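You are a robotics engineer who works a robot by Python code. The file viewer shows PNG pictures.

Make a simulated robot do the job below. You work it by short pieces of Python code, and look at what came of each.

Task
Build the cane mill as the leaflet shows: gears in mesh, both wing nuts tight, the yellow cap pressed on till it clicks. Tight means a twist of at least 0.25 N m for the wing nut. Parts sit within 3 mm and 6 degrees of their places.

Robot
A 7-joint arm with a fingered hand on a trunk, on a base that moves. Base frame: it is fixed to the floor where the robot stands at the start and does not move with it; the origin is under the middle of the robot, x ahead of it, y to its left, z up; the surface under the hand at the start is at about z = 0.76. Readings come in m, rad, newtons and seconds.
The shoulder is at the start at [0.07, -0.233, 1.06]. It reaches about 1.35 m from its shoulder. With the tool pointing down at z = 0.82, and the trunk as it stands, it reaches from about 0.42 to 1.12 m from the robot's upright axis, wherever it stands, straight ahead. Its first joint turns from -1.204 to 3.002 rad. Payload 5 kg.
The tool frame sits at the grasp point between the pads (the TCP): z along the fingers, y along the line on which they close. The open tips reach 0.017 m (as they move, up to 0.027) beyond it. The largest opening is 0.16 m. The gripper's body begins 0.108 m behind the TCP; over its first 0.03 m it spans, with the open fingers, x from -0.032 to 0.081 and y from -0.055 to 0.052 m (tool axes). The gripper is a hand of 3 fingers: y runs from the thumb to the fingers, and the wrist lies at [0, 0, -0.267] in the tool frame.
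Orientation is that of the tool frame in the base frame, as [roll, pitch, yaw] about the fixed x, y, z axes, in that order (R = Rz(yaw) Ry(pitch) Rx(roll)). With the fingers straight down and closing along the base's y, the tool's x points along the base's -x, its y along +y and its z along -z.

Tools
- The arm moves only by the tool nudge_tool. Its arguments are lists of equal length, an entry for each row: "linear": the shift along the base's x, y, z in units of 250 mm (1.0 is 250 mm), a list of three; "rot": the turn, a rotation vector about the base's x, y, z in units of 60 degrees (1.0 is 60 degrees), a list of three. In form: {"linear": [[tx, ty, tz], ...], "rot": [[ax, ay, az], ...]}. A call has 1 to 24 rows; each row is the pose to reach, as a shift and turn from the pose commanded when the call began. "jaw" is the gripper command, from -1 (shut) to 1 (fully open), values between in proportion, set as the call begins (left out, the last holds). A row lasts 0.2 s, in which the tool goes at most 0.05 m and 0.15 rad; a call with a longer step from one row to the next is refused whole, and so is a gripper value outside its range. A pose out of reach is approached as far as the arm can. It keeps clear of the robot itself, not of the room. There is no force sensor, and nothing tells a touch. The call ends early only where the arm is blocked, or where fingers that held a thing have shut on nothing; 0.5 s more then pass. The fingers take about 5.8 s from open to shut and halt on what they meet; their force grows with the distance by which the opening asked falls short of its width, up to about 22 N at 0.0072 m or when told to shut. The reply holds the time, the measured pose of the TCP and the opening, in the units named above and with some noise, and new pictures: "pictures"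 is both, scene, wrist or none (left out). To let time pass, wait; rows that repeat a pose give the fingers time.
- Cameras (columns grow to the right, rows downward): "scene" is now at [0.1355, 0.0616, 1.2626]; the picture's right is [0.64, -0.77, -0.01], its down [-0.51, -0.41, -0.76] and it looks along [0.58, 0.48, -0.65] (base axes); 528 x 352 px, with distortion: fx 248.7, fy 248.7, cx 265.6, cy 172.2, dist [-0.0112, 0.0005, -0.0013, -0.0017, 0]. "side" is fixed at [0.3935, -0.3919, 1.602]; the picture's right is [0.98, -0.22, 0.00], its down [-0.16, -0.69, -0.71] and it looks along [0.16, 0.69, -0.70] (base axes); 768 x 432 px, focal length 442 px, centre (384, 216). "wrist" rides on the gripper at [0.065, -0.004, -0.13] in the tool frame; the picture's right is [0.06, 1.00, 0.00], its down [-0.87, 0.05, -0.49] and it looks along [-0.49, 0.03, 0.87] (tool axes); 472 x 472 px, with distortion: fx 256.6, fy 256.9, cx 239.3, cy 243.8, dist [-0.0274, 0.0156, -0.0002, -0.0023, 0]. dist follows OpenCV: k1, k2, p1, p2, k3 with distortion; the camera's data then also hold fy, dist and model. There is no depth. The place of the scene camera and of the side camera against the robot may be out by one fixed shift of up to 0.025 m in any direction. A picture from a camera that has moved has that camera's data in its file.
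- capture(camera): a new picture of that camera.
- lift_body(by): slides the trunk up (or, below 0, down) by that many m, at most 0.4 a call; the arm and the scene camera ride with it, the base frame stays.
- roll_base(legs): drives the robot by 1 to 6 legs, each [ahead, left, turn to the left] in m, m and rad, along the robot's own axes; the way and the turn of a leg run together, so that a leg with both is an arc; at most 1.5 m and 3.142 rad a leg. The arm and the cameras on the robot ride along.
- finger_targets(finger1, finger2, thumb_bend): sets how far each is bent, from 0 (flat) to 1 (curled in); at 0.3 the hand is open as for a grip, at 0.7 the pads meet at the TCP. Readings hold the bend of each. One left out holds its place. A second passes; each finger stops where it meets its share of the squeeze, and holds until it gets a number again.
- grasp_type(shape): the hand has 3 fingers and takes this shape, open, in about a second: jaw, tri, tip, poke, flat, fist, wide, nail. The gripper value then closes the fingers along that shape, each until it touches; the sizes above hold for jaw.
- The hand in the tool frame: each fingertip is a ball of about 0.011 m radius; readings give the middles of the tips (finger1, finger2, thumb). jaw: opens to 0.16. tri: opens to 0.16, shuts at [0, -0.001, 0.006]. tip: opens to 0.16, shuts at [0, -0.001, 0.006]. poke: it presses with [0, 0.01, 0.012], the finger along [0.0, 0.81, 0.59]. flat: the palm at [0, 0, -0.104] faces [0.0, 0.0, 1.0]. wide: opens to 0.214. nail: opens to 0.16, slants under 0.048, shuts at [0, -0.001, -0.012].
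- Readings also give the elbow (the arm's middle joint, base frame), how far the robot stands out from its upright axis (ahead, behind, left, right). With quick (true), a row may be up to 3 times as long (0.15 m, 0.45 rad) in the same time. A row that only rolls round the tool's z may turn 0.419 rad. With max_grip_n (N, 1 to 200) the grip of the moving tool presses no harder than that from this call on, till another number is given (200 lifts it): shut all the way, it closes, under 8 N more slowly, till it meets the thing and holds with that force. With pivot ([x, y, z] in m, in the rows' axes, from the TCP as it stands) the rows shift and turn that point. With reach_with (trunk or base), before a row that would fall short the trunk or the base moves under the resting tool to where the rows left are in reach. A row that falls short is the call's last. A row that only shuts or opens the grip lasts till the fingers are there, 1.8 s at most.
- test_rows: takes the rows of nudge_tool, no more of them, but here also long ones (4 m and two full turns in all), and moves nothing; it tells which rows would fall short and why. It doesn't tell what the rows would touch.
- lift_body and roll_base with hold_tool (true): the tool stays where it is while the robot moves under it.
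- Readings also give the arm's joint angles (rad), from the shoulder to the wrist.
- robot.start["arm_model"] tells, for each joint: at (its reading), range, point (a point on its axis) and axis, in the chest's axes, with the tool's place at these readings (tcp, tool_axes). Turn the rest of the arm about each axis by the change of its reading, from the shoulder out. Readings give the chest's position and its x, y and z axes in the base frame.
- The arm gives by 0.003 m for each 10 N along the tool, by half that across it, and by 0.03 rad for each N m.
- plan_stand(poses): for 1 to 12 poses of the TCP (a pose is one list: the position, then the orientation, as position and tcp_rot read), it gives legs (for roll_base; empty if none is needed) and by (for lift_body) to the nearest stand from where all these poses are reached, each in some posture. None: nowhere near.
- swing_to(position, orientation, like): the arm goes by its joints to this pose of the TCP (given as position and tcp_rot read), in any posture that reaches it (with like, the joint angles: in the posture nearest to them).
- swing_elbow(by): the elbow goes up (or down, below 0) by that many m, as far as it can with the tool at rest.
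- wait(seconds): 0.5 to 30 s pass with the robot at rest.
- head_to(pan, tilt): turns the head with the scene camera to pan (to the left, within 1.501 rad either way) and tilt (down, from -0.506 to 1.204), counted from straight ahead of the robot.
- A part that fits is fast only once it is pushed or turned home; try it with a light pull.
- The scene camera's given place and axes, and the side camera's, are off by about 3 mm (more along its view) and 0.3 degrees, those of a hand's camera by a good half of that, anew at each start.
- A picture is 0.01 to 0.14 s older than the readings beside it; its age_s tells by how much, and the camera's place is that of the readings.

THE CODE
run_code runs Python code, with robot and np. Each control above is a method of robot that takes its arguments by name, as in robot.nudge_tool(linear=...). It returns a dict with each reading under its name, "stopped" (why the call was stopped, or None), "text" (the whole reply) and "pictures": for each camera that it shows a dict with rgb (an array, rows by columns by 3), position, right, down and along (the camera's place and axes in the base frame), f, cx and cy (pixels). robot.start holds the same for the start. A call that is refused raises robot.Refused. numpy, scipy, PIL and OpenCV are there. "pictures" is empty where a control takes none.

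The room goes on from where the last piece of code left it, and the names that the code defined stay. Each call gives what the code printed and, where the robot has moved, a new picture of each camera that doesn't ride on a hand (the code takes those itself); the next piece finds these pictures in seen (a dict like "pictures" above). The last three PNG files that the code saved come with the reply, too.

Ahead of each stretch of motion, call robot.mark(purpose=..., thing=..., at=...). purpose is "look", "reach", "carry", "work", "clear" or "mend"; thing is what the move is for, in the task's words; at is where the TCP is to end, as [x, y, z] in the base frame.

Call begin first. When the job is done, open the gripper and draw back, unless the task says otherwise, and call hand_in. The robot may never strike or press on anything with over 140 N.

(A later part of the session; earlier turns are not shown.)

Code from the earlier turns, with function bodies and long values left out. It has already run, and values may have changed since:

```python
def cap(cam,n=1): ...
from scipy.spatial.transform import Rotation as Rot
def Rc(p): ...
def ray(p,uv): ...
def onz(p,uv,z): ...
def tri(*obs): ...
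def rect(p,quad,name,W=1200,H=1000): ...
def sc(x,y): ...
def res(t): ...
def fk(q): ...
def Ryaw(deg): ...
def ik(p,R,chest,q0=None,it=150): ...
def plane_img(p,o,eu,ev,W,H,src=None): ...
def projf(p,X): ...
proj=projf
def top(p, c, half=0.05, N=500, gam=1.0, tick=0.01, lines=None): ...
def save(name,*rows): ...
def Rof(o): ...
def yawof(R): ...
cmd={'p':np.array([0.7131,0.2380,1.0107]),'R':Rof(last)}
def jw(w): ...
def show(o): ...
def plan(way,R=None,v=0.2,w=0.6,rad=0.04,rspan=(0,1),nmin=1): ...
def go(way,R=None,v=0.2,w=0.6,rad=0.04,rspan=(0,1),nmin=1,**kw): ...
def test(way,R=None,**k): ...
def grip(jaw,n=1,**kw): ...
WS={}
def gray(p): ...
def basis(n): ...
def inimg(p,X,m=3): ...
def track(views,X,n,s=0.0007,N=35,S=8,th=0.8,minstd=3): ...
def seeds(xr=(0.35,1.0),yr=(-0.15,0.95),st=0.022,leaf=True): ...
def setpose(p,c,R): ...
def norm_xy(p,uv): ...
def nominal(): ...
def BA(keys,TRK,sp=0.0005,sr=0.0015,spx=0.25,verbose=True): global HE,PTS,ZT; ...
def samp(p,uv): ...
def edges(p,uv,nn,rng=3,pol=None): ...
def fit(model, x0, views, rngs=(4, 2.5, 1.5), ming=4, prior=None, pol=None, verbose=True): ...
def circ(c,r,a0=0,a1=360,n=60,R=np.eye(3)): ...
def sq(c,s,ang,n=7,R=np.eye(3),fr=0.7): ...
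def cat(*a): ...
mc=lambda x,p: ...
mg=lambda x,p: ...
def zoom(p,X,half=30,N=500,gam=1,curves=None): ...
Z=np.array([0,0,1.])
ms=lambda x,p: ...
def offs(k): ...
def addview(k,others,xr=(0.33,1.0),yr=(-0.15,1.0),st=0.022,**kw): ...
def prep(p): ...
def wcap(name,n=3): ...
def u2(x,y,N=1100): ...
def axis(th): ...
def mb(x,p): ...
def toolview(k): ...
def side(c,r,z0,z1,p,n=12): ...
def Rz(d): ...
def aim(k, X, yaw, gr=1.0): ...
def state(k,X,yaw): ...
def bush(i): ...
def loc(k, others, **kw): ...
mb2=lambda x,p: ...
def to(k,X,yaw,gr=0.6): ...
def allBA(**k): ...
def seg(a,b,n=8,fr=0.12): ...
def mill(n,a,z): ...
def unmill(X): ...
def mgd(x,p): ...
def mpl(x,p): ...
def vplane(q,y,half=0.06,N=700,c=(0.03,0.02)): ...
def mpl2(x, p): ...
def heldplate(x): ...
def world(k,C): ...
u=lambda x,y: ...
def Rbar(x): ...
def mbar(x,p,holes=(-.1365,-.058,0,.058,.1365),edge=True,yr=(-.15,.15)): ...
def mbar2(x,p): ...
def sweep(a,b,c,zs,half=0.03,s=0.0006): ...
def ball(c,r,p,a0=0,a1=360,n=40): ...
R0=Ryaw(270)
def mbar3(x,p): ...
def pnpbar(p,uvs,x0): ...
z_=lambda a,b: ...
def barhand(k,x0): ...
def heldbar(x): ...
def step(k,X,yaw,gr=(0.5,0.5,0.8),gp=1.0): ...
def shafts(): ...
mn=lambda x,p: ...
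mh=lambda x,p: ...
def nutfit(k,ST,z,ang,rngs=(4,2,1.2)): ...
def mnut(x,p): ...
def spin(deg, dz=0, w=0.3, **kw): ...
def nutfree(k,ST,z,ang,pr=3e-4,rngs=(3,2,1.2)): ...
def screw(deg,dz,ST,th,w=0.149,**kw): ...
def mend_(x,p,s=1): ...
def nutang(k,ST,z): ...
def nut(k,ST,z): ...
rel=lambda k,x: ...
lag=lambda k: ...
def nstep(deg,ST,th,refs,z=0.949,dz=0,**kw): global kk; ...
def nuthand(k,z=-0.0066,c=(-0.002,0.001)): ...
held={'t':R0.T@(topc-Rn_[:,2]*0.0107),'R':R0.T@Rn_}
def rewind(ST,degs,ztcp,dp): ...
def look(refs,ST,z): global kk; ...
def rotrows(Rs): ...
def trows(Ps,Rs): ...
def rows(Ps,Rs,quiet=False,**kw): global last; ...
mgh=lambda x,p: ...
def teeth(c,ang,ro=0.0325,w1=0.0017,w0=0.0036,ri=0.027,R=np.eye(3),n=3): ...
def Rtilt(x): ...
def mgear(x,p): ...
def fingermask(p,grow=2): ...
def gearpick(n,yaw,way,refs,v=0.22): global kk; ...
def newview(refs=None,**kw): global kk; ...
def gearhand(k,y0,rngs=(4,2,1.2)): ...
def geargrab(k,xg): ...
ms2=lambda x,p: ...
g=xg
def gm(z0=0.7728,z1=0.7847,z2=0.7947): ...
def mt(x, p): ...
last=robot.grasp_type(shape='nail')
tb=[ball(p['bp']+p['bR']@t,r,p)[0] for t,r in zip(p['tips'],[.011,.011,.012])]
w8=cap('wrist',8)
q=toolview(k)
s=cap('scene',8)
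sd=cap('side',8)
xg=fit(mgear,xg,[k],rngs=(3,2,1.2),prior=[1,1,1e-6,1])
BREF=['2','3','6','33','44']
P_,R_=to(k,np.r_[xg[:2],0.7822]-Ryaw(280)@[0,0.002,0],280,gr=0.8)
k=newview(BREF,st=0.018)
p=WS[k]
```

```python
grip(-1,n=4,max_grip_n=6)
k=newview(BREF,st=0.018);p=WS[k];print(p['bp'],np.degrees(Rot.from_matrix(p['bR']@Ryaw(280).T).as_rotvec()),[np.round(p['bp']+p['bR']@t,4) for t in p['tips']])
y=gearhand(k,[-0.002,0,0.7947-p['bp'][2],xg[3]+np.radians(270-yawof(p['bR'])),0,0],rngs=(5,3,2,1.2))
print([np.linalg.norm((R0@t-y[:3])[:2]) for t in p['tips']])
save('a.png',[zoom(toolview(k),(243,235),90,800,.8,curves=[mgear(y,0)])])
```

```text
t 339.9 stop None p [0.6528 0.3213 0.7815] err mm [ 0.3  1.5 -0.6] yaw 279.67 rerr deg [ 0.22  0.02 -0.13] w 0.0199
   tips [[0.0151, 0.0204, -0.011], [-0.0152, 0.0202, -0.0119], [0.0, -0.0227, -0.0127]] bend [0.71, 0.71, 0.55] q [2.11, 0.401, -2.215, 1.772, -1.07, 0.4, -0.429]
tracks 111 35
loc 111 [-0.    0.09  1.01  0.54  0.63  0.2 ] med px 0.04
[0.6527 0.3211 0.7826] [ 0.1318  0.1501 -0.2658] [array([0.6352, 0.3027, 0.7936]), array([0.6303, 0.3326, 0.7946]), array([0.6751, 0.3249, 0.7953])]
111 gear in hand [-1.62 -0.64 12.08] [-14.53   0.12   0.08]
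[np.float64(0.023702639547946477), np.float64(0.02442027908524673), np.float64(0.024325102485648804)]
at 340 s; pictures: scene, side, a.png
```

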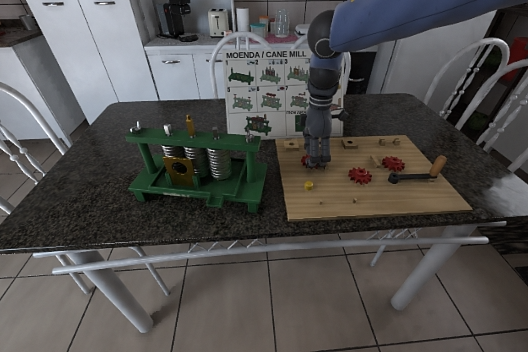

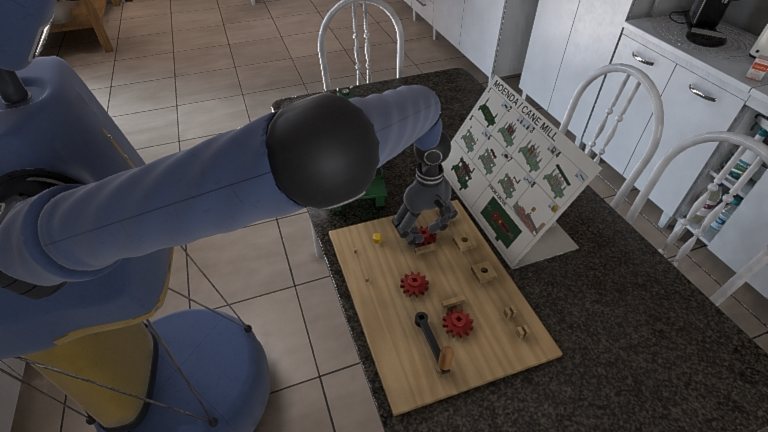

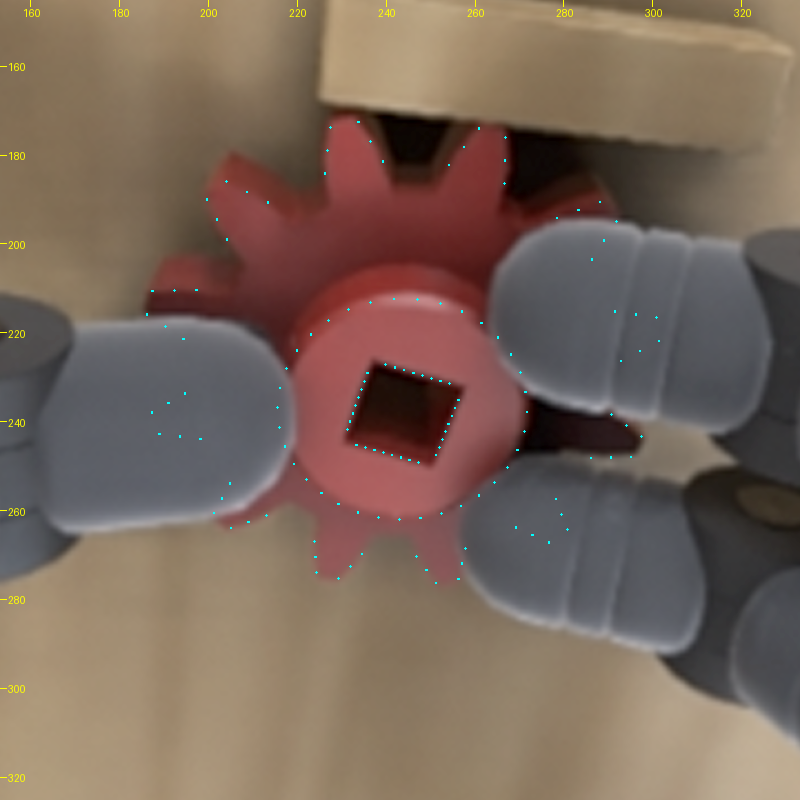

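```python
go(cmd['p']-Z*0.0025,v=0.006)
grip(-1,n=2,max_grip_n=12)
k=newview(BREF,st=0.018);p=WS[k];print(p['bp'],np.degrees(Rot.from_matrix(p['bR']@Ryaw(280).T).as_rotvec()),[np.round(p['bp']+p['bR']@t,4) for t in p['tips']])
y=gearhand(k,np.r_[y[:2],0.7947-p['bp'][2],y[3:]],rngs=(5,3,2,1.2))
print([np.linalg.norm((R0@t-y[:3])[:2]) for t in p['tips']])
save('a.png',[zoom(toolview(k),(243,235),90,800,.8,curves=[mgear(y,0)])])
```

```text
t 340.6 stop None p [0.654  0.3208 0.7816] err mm [1.5 1.  2. ] yaw 279.67 rerr deg [ 0.22  0.02 -0.13] w 0.02
   tips [[0.0147, 0.0197, -0.0117], [-0.0152, 0.0191, -0.0124], [0.0, -0.0227, -0.0127]] bend [0.71, 0.71, 0.55] q [2.108, 0.401, -2.215, 1.772, -1.07, 0.398, -0.429]
t 341.1 stop None p [0.6539 0.3208 0.7814] err mm [1.4 1.  1.8] yaw 279.67 rerr deg [ 0.22  0.02 -0.13] w 0.0201
   tips [[0.0147, 0.0197, -0.0117], [-0.0152, 0.0191, -0.0124], [0.0, -0.0227, -0.0127]] bend [0.71, 0.71, 0.55] q [2.108, 0.401, -2.215, 1.772, -1.07, 0.4, -0.429]
tracks 112 35
loc 112 [-0.41  0.2   0.44  0.34  1.46  0.32] med px 0.039
[0.6524 0.321  0.7823] [ 0.1046  0.1297 -0.2899] [array([0.6355, 0.3031, 0.794 ]), array([0.6311, 0.3327, 0.7948]), array([0.6748, 0.3248, 0.7949])]
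112 gear in hand [-1.33 -0.52 12.43] [-14.36   0.22   0.05]
[np.float64(0.023208203016002488), np.float64(0.02372984045821638), np.float64(0.024031538952709482)]
at 341 s; pictures: scene, side, a.png
```

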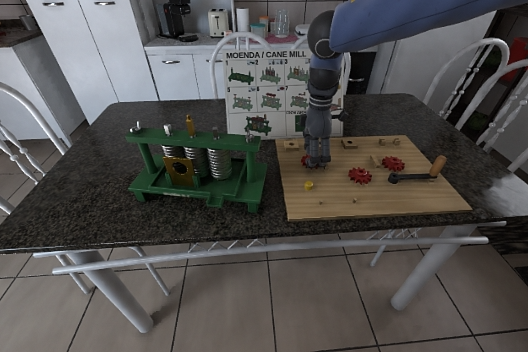

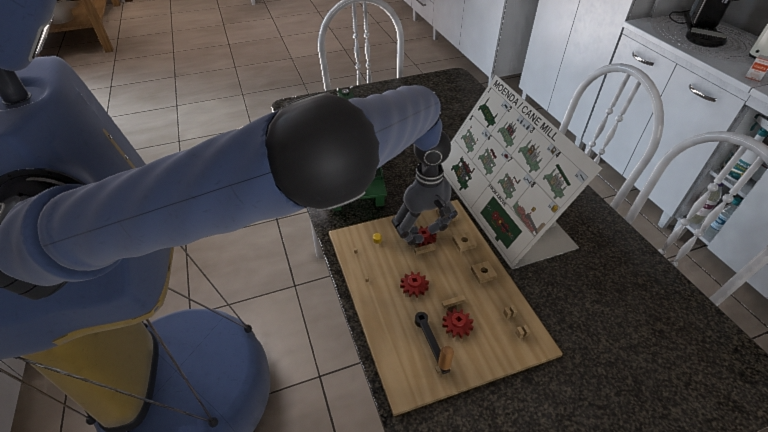

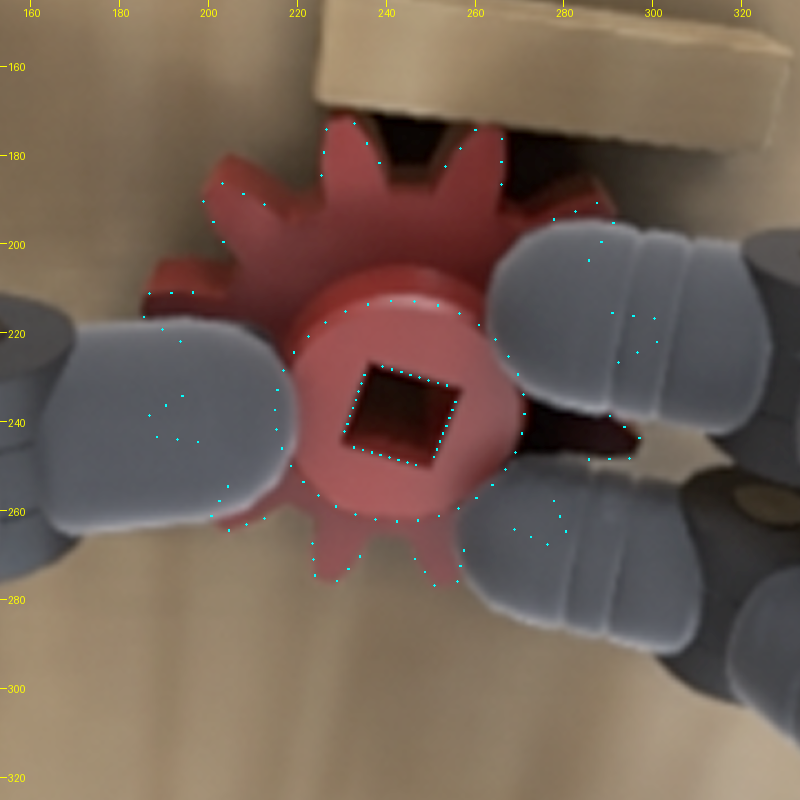

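```python
robot.mark(purpose='carry',thing='gear',at=list(mill(0,0.058,0.950)))
go(cmd['p']+Z*0.014+[0,0.001,0],v=0.015)
k=newview(BREF,st=0.018);y1=gearhand(k,y,rngs=(6,4,2,1.2));print(WS[k]['bp'])
save('a.png',[zoom(toolview(k),(243,235),90,800,.8,curves=[mgear(y1,0)])])
```

```text
t 342.8 stop None p [0.6529 0.3209 0.7943] err mm [0.4 0.1 0.7] yaw 279.79 rerr deg [ 0.28 -0.03 -0.02] w 0.0188
   tips [[0.0155, 0.0198, -0.0106], [-0.0151, 0.0189, -0.0118], [0.0, -0.0227, -0.0127]] bend [0.71, 0.71, 0.55] q [2.121, 0.403, -2.206, 1.772, -1.08, 0.412, -0.431]
tracks 113 41
loc 113 [-0.7   0.39 -0.14 -0.3   1.22 -0.03] med px 0.027
113 gear in hand [-1.66 -0.9  12.44] [-13.71   0.4   -0.07]
[0.6527 0.3219 0.7943]
at 343 s; pictures: scene, side, a.png
```

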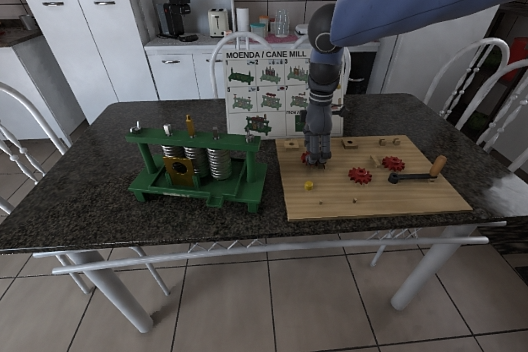

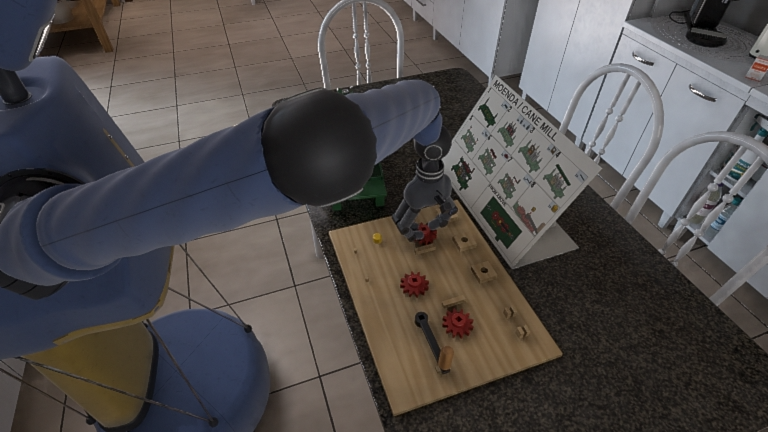

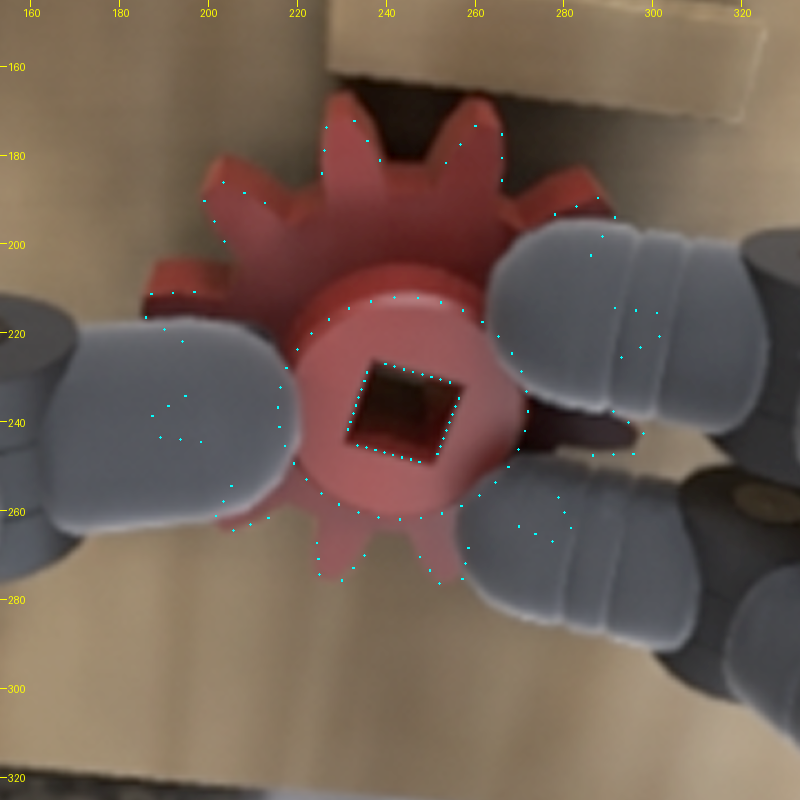

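```python
C_={'42':[(242.7,329.0),(257,331.5),(253,341.5),(238.5,338.5)],'43':[(238.7,253.6),(248.7,255.4),(246.5,263.8),(236.5,262)],'59':[(240,332),(251,333.5),(248.5,342.3),(237,340.3)]}
for j,c in C_.items():
    Q=np.array([onz(WS[j],uv,.9625) for uv in c]);print(j,unmill(Q.mean(0)))
c0=np.mean([np.mean([onz(WS[j],uv,.9625) for uv in c],0) for j,c in C_.items()],0)
vs=[]
for j,p in WS.items():
    uv=proj(p,c0)[0];d=np.linalg.norm(p['position']-c0)
    if j.isdigit() and int(j)>40 and 10<uv[0]<460 and 10<uv[1]<400 and d<.3 and (c0-p['position'])@p['along']>0: vs.append(j)
print(vs)
for j in ['42','43','55','59','77']:
    x_=fit(ms2,np.r_[c0,np.radians(-18),0.009],[j],rngs=(1.2,1.0),prior=[1,1,1e-6,1,1e-4],verbose=False);print(j,unmill(x_[:3]),np.degrees(x_[3]))
xl=fit(ms2,np.r_[c0,np.radians(-18),0.009],['42','43','55','59'],rngs=(1.2,1.0),prior=[1,1,1e-4,1,1e-3]);print(unmill(xl[:3]),np.degrees(xl[3]))
save('b.png',[zoom(WS[j],xl[:3],22,380,.9,curves=[ms2(xl,0)]) for j in ['42','43','55','59','77']],[zoom(WS[j],xl[:3],22,380,.9,curves=[ms2(xl,0)]) for j in vs[-5:]])
k=newview();y2=gearhand(k,y1)
save('a.png',[zoom(toolview(j),(243,225),65,600,.8,curves=[mgear(y1,0)]) for j in('112','113',k)])
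```

```text
42 [-0.0001  0.0603  0.9625]
43 [0.0001 0.0593 0.9625]
59 [0.0007 0.0545 0.9625]
['41', '42', '43', '54', '55', '56', '57', '58', '59', '60', '61', '62', '63', '64', '65', '66', '67', '68', '69', '70', '71', '72', '73', '74', '75', '76', '77', '95']
42 [-0.0001  0.0568  0.9625] -18.47987162810458
43 [0.0007 0.0589 0.9625] -18.36310988814083
55 [-0.      0.0585  0.9625] -20.76820099180712
59 [0.0014 0.0583 0.9625] -16.689263339211223
77 [0.     0.0582 0.9625] -18.743793170591218
fit [0.53431, 0.68906, 0.96251, -0.31469, 0.00859] n [3, 23, 16, 16] med 0.12
[0.0013 0.0585 0.9625] -18.030490728937522
114 gear in hand [-1.65 -0.9  12.45] [-13.54   0.49  -0.16]
at 343 s; pictures: b.png, a.png
```

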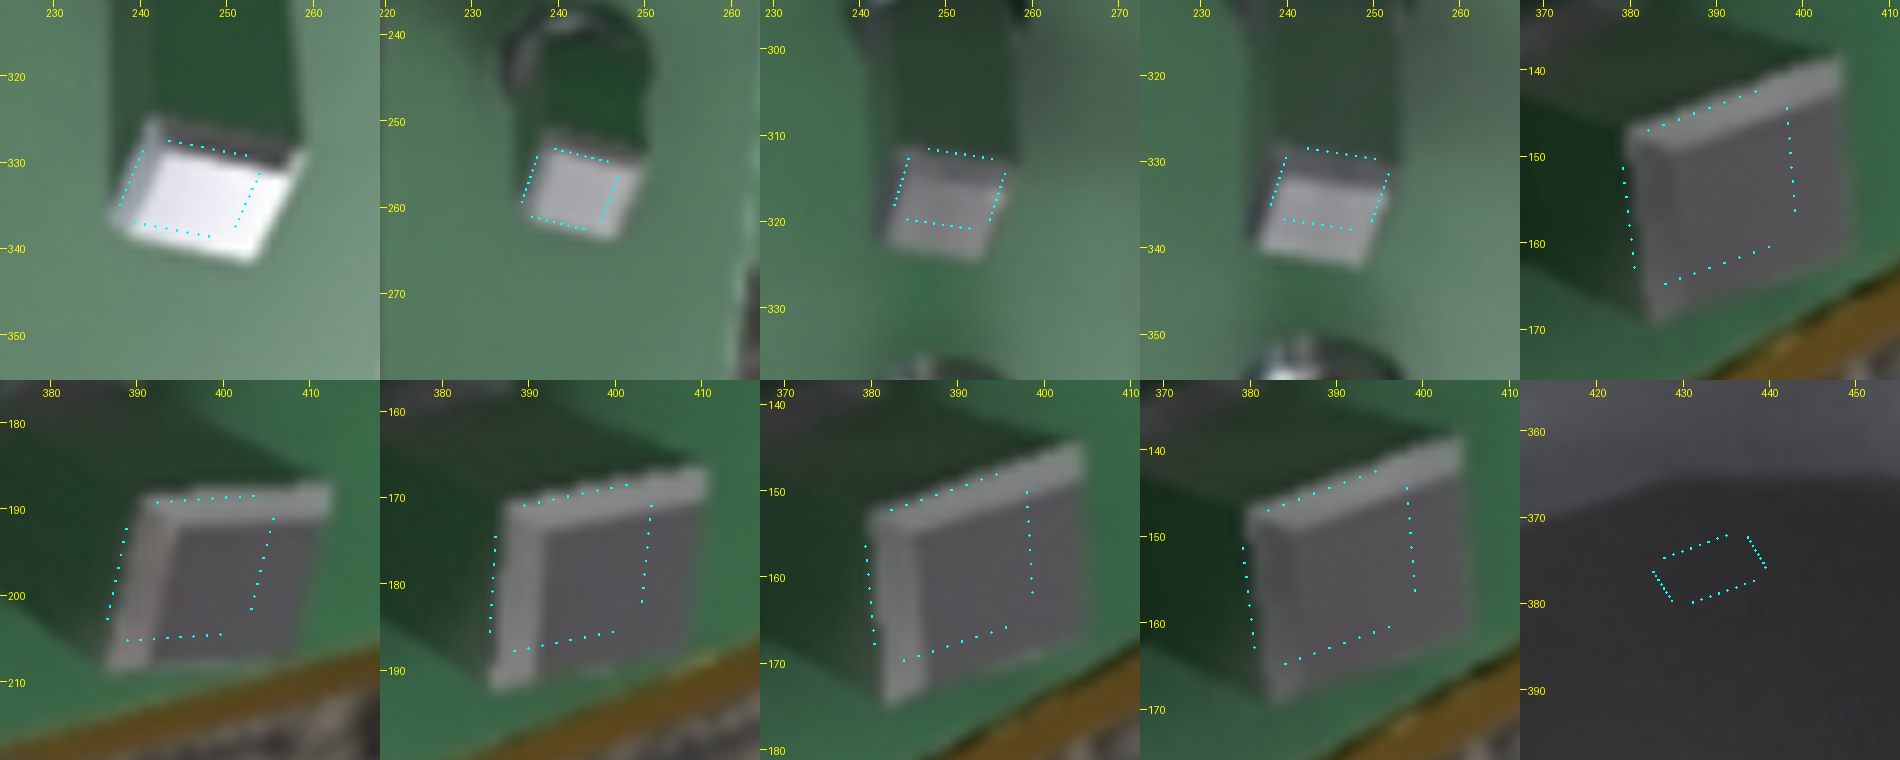

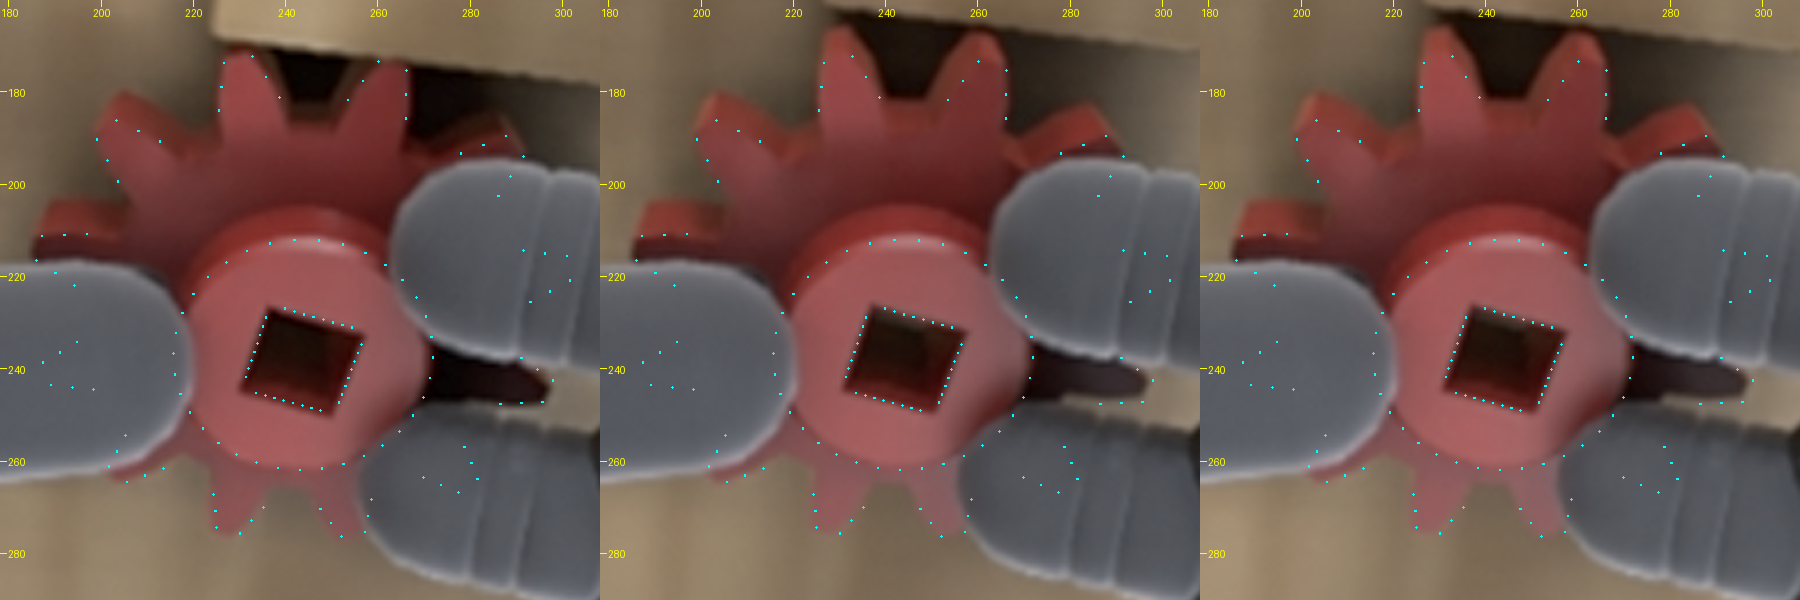

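```python
xl=fit(ms2,np.r_[mill(0.0003,0.0577,.9653),np.radians(-18),0.009],['42','43','55','59','77','74'],rngs=(1.5,1.2,1.0),prior=[1,1,1,1,1e-3]);print(unmill(xl[:3]),np.degrees(xl[3]))
xr=fit(ms2,np.r_[mill(0.0,-0.058,.9653),np.radians(11.3),0.009],['40','42','43','100'],rngs=(1.5,1.2,1.0),prior=[1,1,1,1,1e-3]);print(unmill(xr[:3]),np.degrees(xr[3]))
def both(x): return [ms2(x,0),sq(x[:3]-Z*.003,.011,x[3])]
save('b.png',[zoom(WS[j],xl[:3],20,380,.9,curves=both(xl)) for j in ['42','43','55','59','74']],[zoom(WS[j],xr[:3],20,380,.9,curves=both(xr)) for j in ['40','42','43','100','99']])
```

```text
fit [0.53293, 0.68812, 0.96485, -0.32378, 0.00913] n [32, 32, 24, 28, 27, 24] med 0.1
[0.     0.0575 0.9648] -18.55143049077898
fit [0.524, 0.57374, 0.96475, 0.2028, 0.00869] n [32, 27, 20, 30] med 0.1
[ 0.0003 -0.0573  0.9648] 11.619777724174991
at 343 s; pictures: b.png
```

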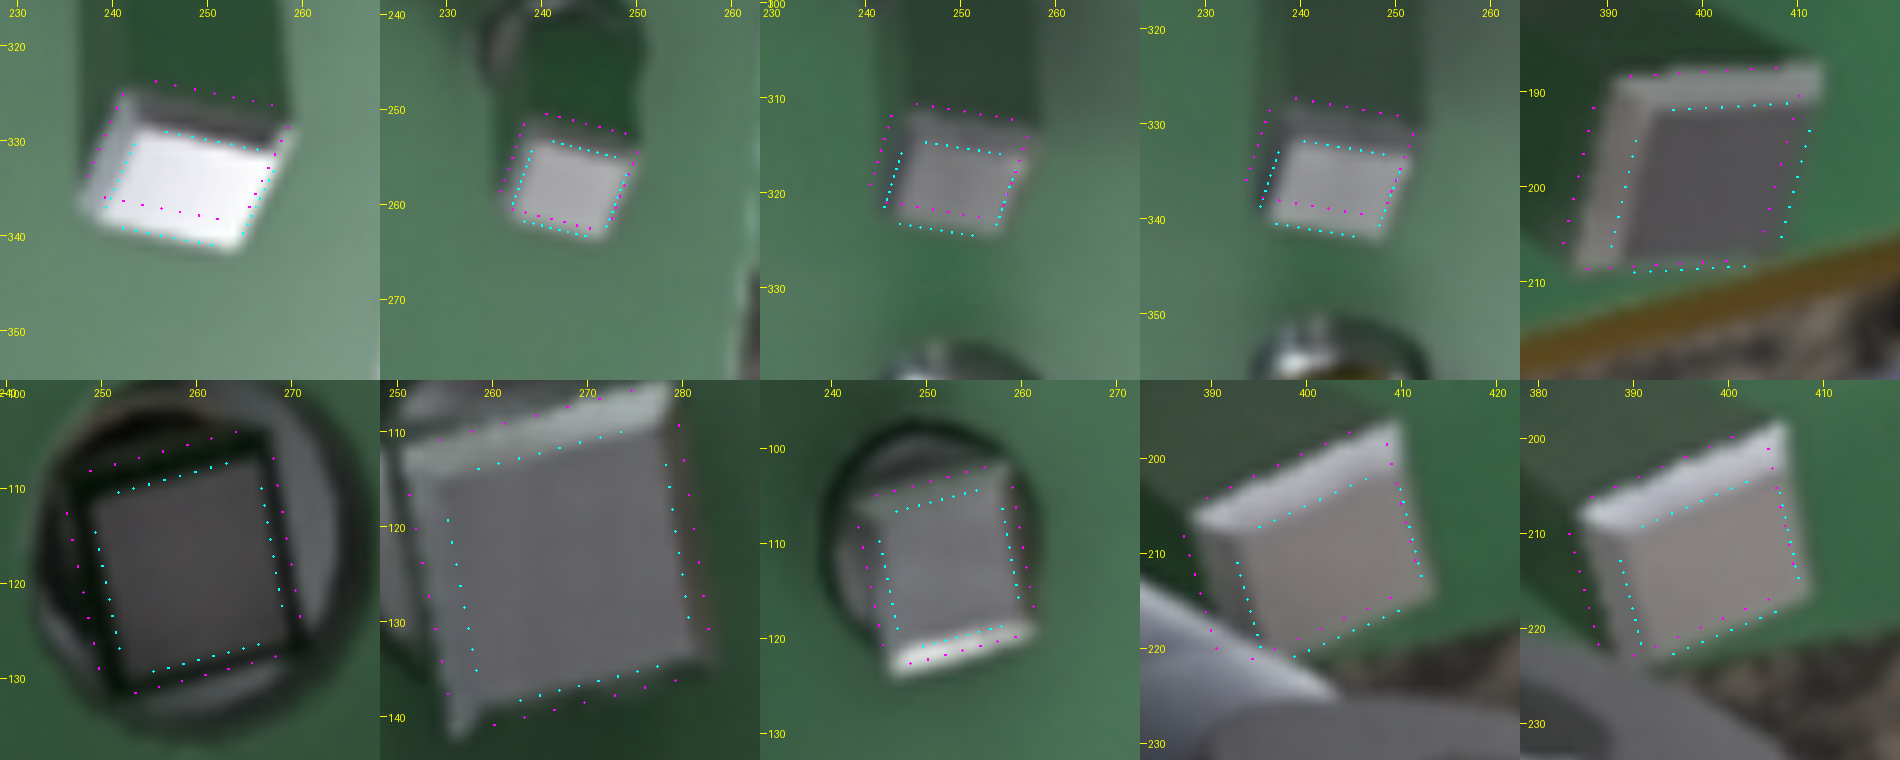

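```python
MREF=['10','16','22','39','43']
def sethold(y,dz=0.022):
    Rt=Rtilt(y);held['t']=R0.T@(y[:3]-Rt[:,2]*dz);held['R']=R0.T@Rt@Rz(np.degrees(y[3]))
yA=np.array([-.00165,-.0007,.0121,np.radians(-13.7),0.003,0]);sethold(yA)
XL=np.array([0.5329,0.6882,0.9648]);XR=np.array([0.5239,0.5736,0.9648])
Rt=Ryaw(265.2);P_=XL+Z*0.008-Rt@held['t']-[0,0.001,0]
way=[cmd['p']+[0,0.01,0.10],[0.63,0.50,1.01],[0.575,0.68,1.02],P_+Z*0.02,P_]
go(way,Rt,v=0.2,rad=0.07)
k=newview(MREF,st=0.018);y1=gearhand(k,yA);state(k,XL,-18.5)
def gbot(k): 
    p=WS[k];R=p['bR']@held['R'];return sq(p['bp']+p['bR']@held['t'],.0112,0,R=R)
save('a.png',[zoom(WS[k],(236,236),236,900,.8,curves=[shafts(),sq(XL,.009,np.radians(-18.5))]),zoom(toolview(k),(243,225),65,900,.8,curves=[mgear(y1,0)])])
```

```text
t 346.7 stop None p [0.5339 0.6889 0.9837] err mm [-0.7  1.2  1. ] yaw 265.12 rerr deg [-0.11  0.04 -0.08] w 0.0187
   tips [[0.0155, 0.0198, -0.0106], [-0.0151, 0.0189, -0.0118], [0.0, -0.0227, -0.0127]] bend [0.71, 0.71, 0.55] q [2.279, -0.089, -1.887, 1.541, -1.208, 0.71, 0.166]
tracks 115 256
loc 115 [-0.   -0.02 -0.04 -1.15 -1.46 -0.14] med px 0.019
115 gear in hand [-1.58 -0.83 12.11] [-13.14   0.27  -0.09]
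held - target mm [-0.3  -0.4   8.53] deg [ 0.   -0.04 -0.14]
at 347 s; pictures: scene, side, a.png
```

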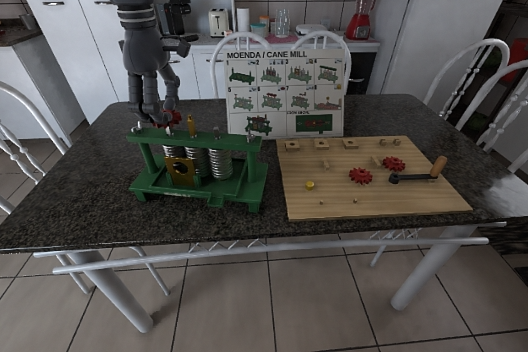

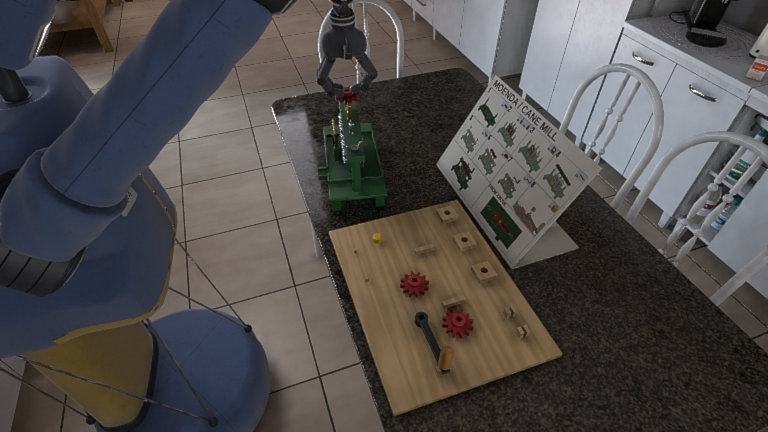

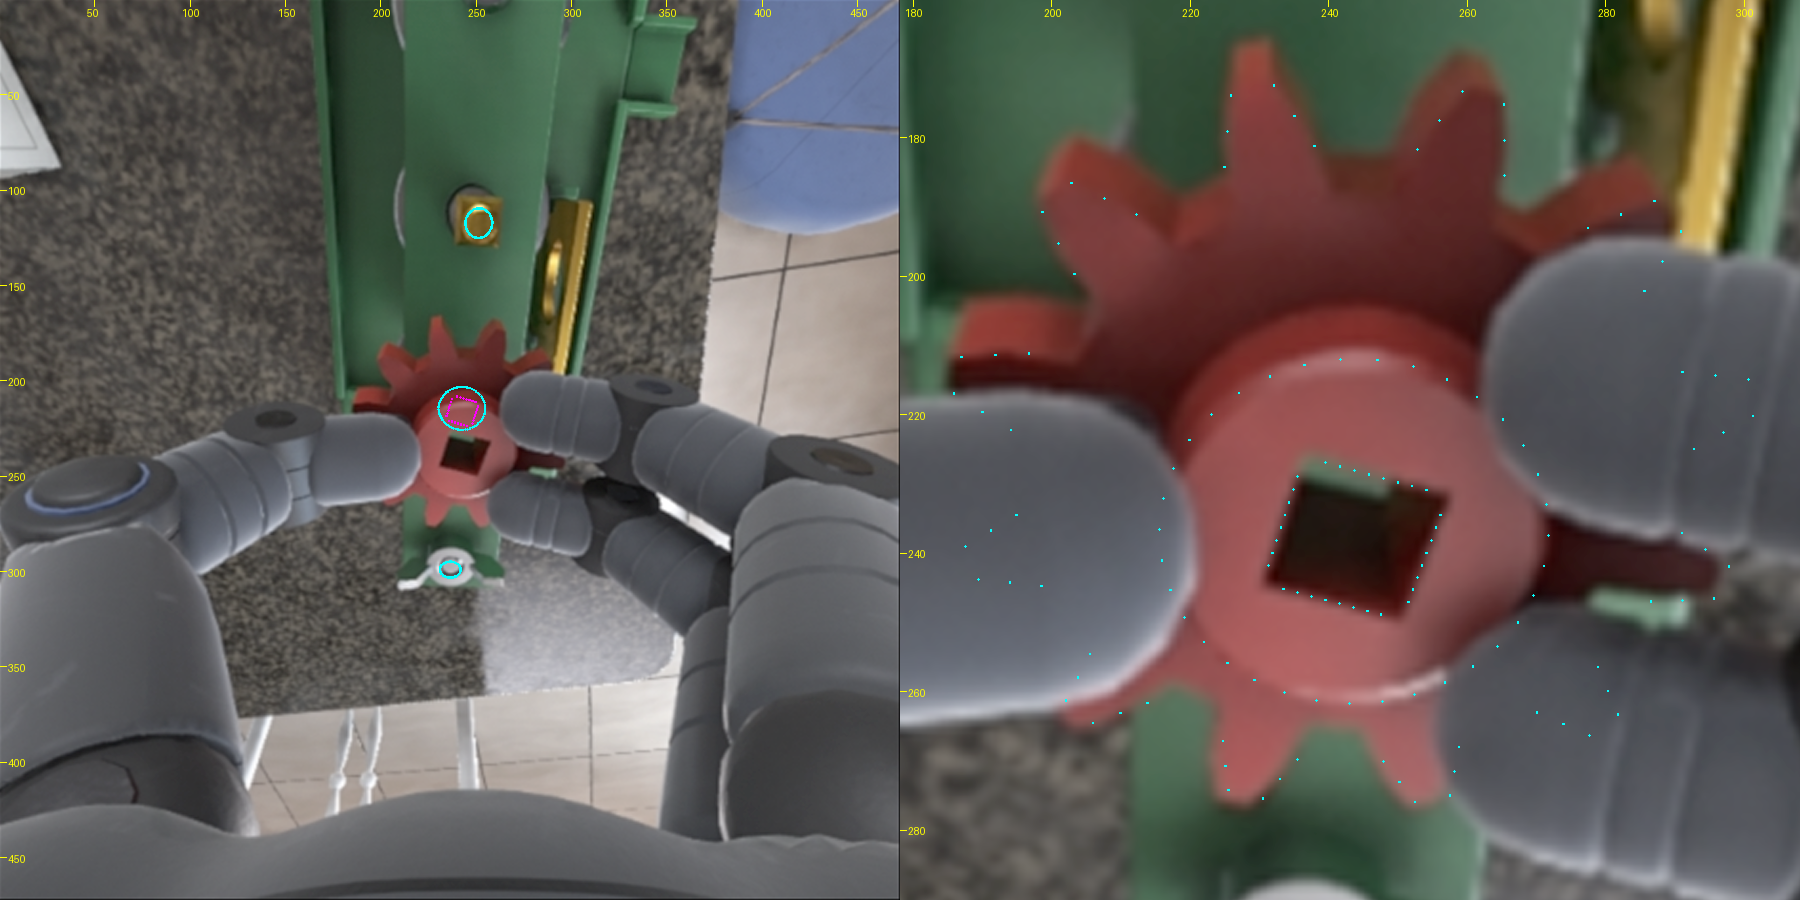

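```python
P_,R_=step(k,XL-Z*0.005,-18.7)
go([P_+Z*0.008,P_],R_,v=0.02)
k=newview(MREF,st=0.018);y1=gearhand(k,yA);state(k,XL,-18.5)
save('a.png',[zoom(toolview(k),(243,225),65,700,.8,curves=[mgear(y1,0)])])
```

```text
held - target mm [-0.3  -0.4  13.53] deg [ 0.   -0.04  0.06]
t 348.0 stop None p [0.5359 0.6898 0.9696] err mm [1.  1.7 0.4] yaw 265.18 rerr deg [-0.16  0.09  0.03] w 0.0185
   tips [[0.0155, 0.0198, -0.0106], [-0.0151, 0.0189, -0.0118], [0.0, -0.0227, -0.0127]] bend [0.71, 0.71, 0.55] q [2.264, -0.091, -1.888, 1.546, -1.201, 0.695, 0.173]
tracks 116 245
loc 116 [-0.06 -0.03  0.01 -0.6  -1.28 -1.37] med px 0.017
116 gear in hand [-1.33 -0.87 12.11] [-13.6    0.18  -0.14]
held - target mm [ 0.69  0.52 -4.56] deg [-0.01 -0.01 -0.15]
at 348 s; pictures: scene, side, a.png
```

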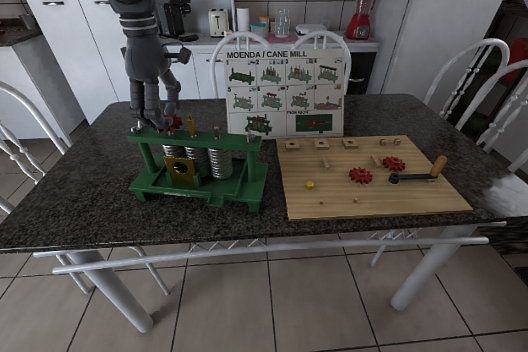

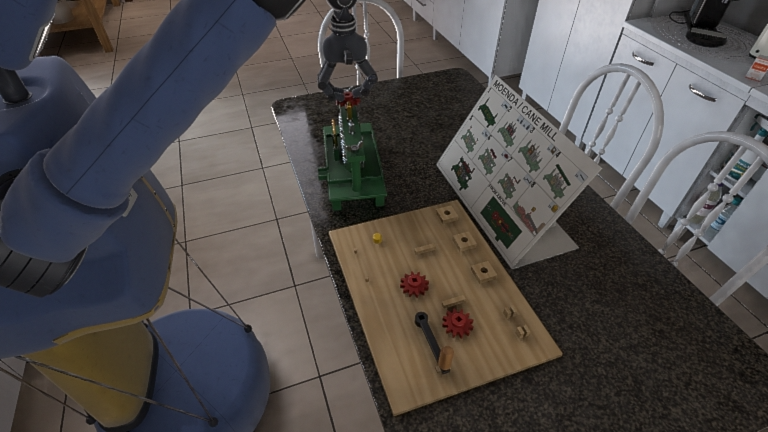

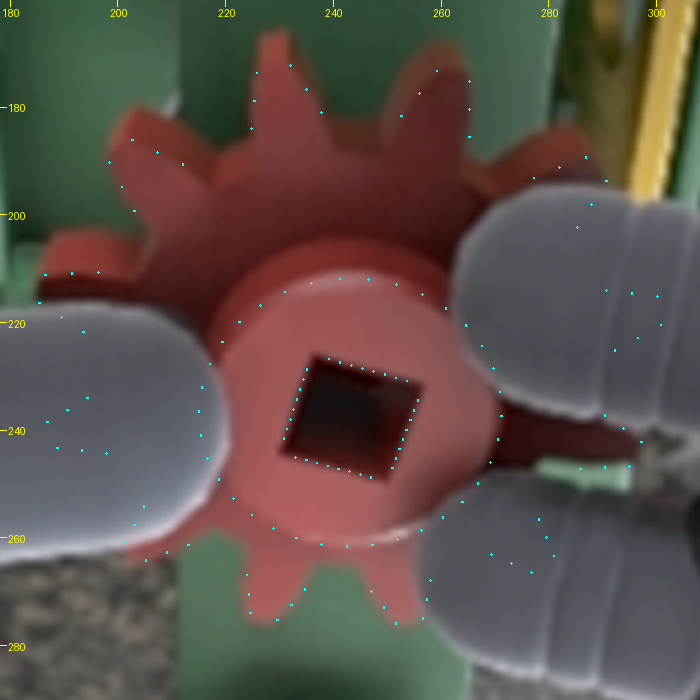

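```python
dz=(WS[k]['bp']+WS[k]['bR']@held['t'])[2]-0.9382
go(cmd['p']-Z*(dz+0.001)+[-0.0003,-0.0002,0],v=0.025)
k=newview(MREF,st=0.018);y1=gearhand(k,yA);state(k,np.r_[XL[:2],.9382],-18.5)
s=cap('scene',3)
save('a.png',[zoom(toolview(k),(243,225),65,700,.8,curves=[mgear(y1,0)]),zoom(s,(168,130),32,700,.7)])
```

```text
t 349.7 stop None p [0.5357 0.6896 0.9516] err mm [1.1 1.7 5.5] yaw 264.95 rerr deg [-0.11  0.02 -0.2 ] w 0.0194
   tips [[0.015, 0.019, -0.0117], [-0.0148, 0.0187, -0.0119], [0.0, -0.0227, -0.0127]] bend [0.71, 0.71, 0.55] q [2.239, -0.091, -1.892, 1.56, -1.19, 0.667, 0.187]
tracks 117 220
loc 117 [-0.36 -0.35 -0.2  -0.15  0.19  0.96] med px 0.017
117 gear in hand [-0.81 -0.6  12.12] [-14.06   0.45  -0.15]
held - target mm [-0.06  0.29  3.49] deg [ 0.08  0.06 -0.16]
at 350 s; pictures: scene, side, a.png
```

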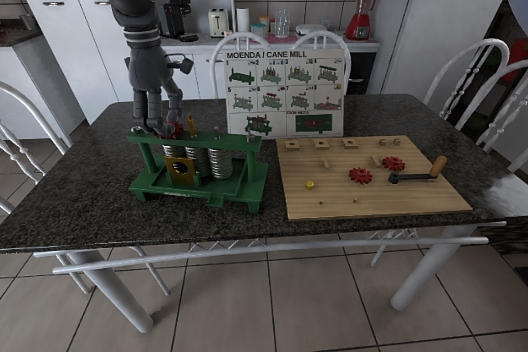

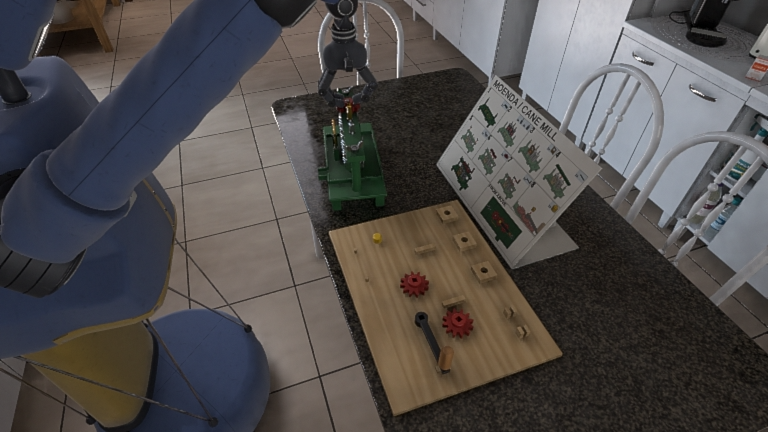

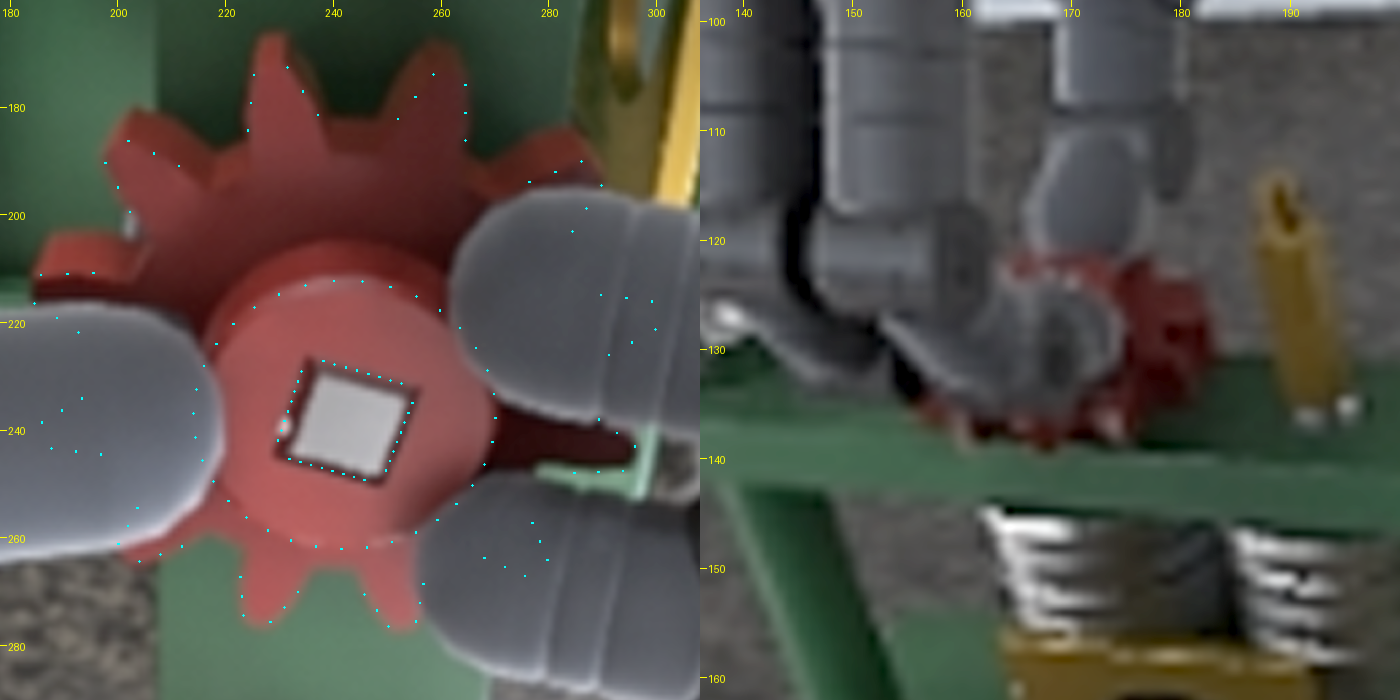

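```python
XM=np.r_[(XL[:2]+XR[:2])/2,0.981]
def sh(X,a): return [cat(sq(np.r_[X[:2],.9417],.011,np.radians(a),fr=1),circ(np.r_[X[:2],.9417],.008,n=30)),circ(np.r_[X[:2],.9382],.0095,n=30)]
save('a.png',[zoom(WS[j],np.r_[X[:2],.945],20,470,.7,curves=sh(X,a)) for j,X,a in [('43',XL,-18.5),('42',XL,-18.5),('55',XL,-18.5),('74',XL,-18.5)]],[zoom(WS[j],np.r_[X[:2],.945],20,470,.7,curves=sh(X,a)) for j,X,a in [('43',XM,-5),('42',XM,-5),('100',XR,11.6),('39',XL,-18.5)]])
```

```text
at 350 s; pictures: a.png
```

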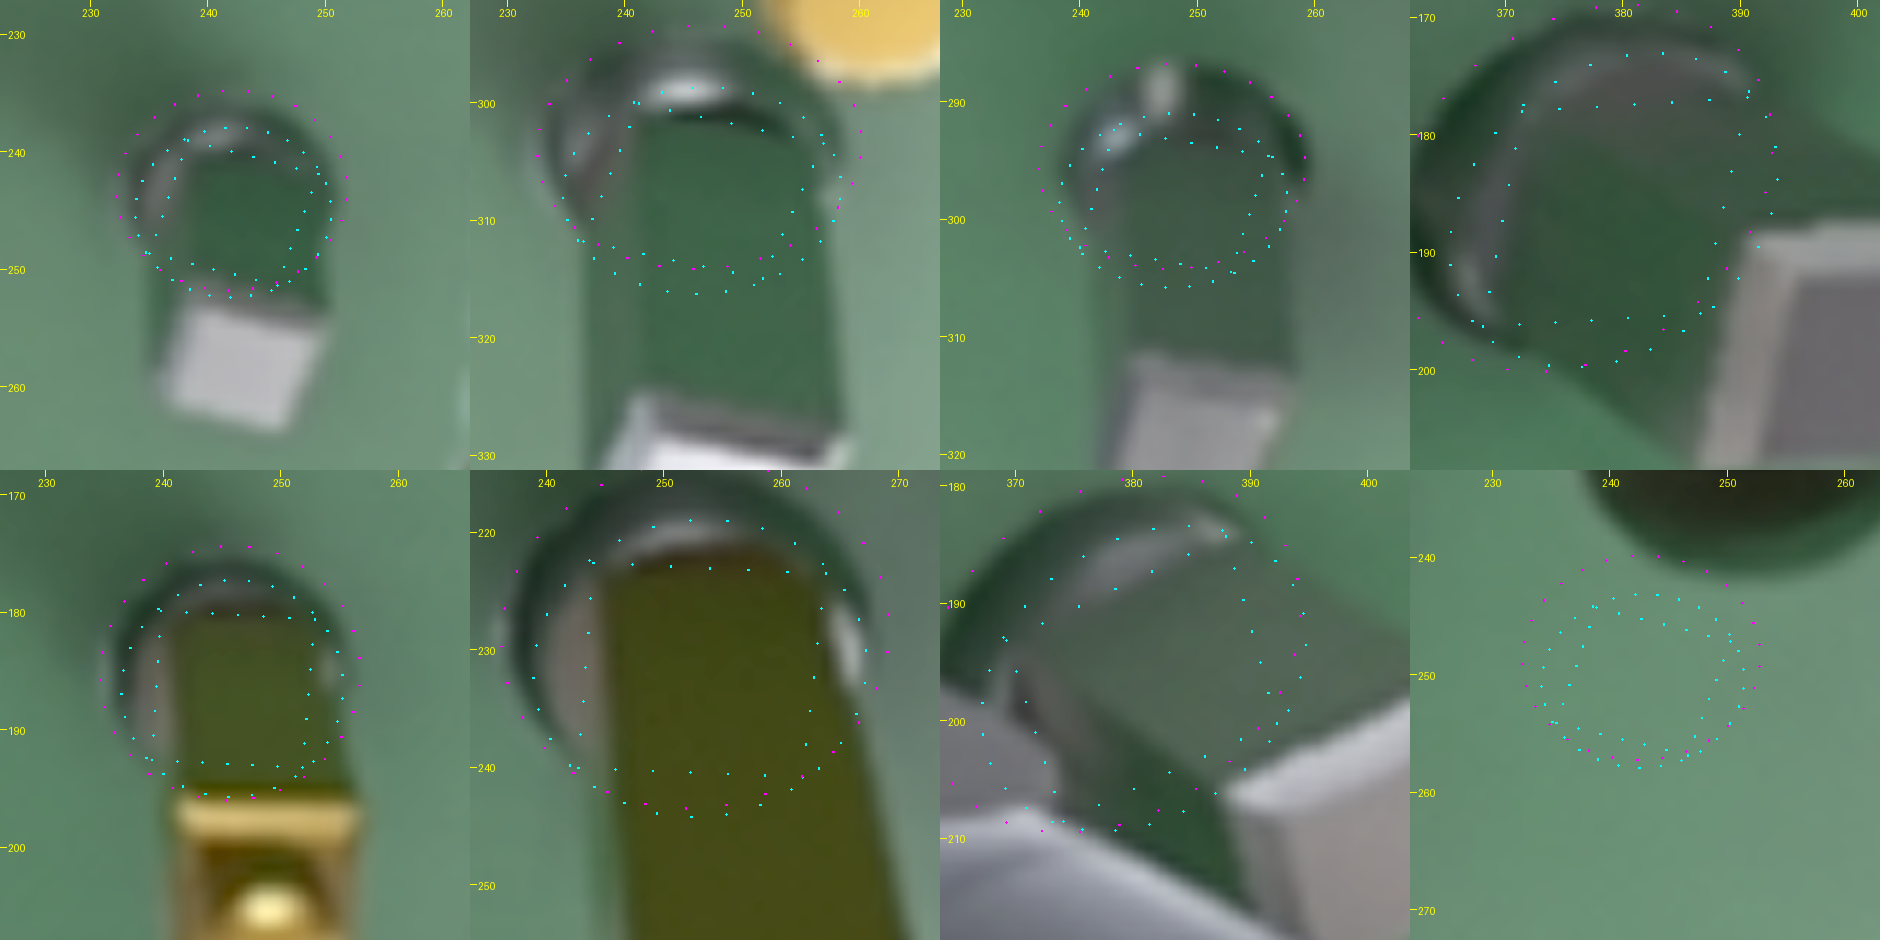

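```python
robot.mark(purpose='clear',thing='gear',at=[0.536,0.66,1.03])
go(cmd['p']+Z*0.004,v=0.03,quiet=True)
go(cmd['p']+Z*0.003,nmin=4,jaw=jw(0.035),quiet=True)
go([cmd['p']+Z*0.055,[0.535,0.66,1.025]],270,v=0.15,rad=.03)
k=newview(MREF,st=0.018)
gL=fit(mgear,np.r_[XL[:2],0.9635,np.radians(-18.5)],[k],rngs=(4,2,1.2),prior=[1,1,1e-6,1]);print(np.degrees(gL[3]))
xm=fit(ms2,np.r_[XM,np.radians(-5),0.009],['115','116','117','43',k],rngs=(1.5,1.2,1.0),prior=[1,1,1,1,1e-3]);print(unmill(xm[:3]),np.degrees(xm[3]))
save('a.png',[zoom(WS[k],(243,200),110,900,.8,curves=[mgear(gL,0)])])
save('b.png',[zoom(WS[j],xm[:3],22,380,.9,curves=both(xm)) for j in ['115','116','117','43',k]])
```

```text
t 353.6 stop None p [0.5359 0.6627 1.0264] err mm [0.9 2.7 1.4] yaw 270.10 rerr deg [-0.23 -0.15  0.1 ] w 0.0345
   tips [[0.015, 0.0283, -0.0112], [-0.0147, 0.0282, -0.0111], [0.0004, -0.029, -0.0121]] bend [0.66, 0.66, 0.51] q [2.339, -0.047, -1.895, 1.552, -1.222, 0.77, 0.037]
tracks 118 311
loc 118 [ 0.34 -1.27  0.22  2.15  0.89  0.13] med px 0.018
fit [0.53357, 0.68871, 0.9635, -0.32428] n [107] med 0.23
-18.57998606271295
fit [0.52793, 0.63179, 0.97614, -0.10385, 0.009] n [24, 18, 24, 17, 19] med 0.2
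[-0.0005  0.0009  0.9761] -5.950093653233777
at 354 s; pictures: scene, side, a.png, b.png
```

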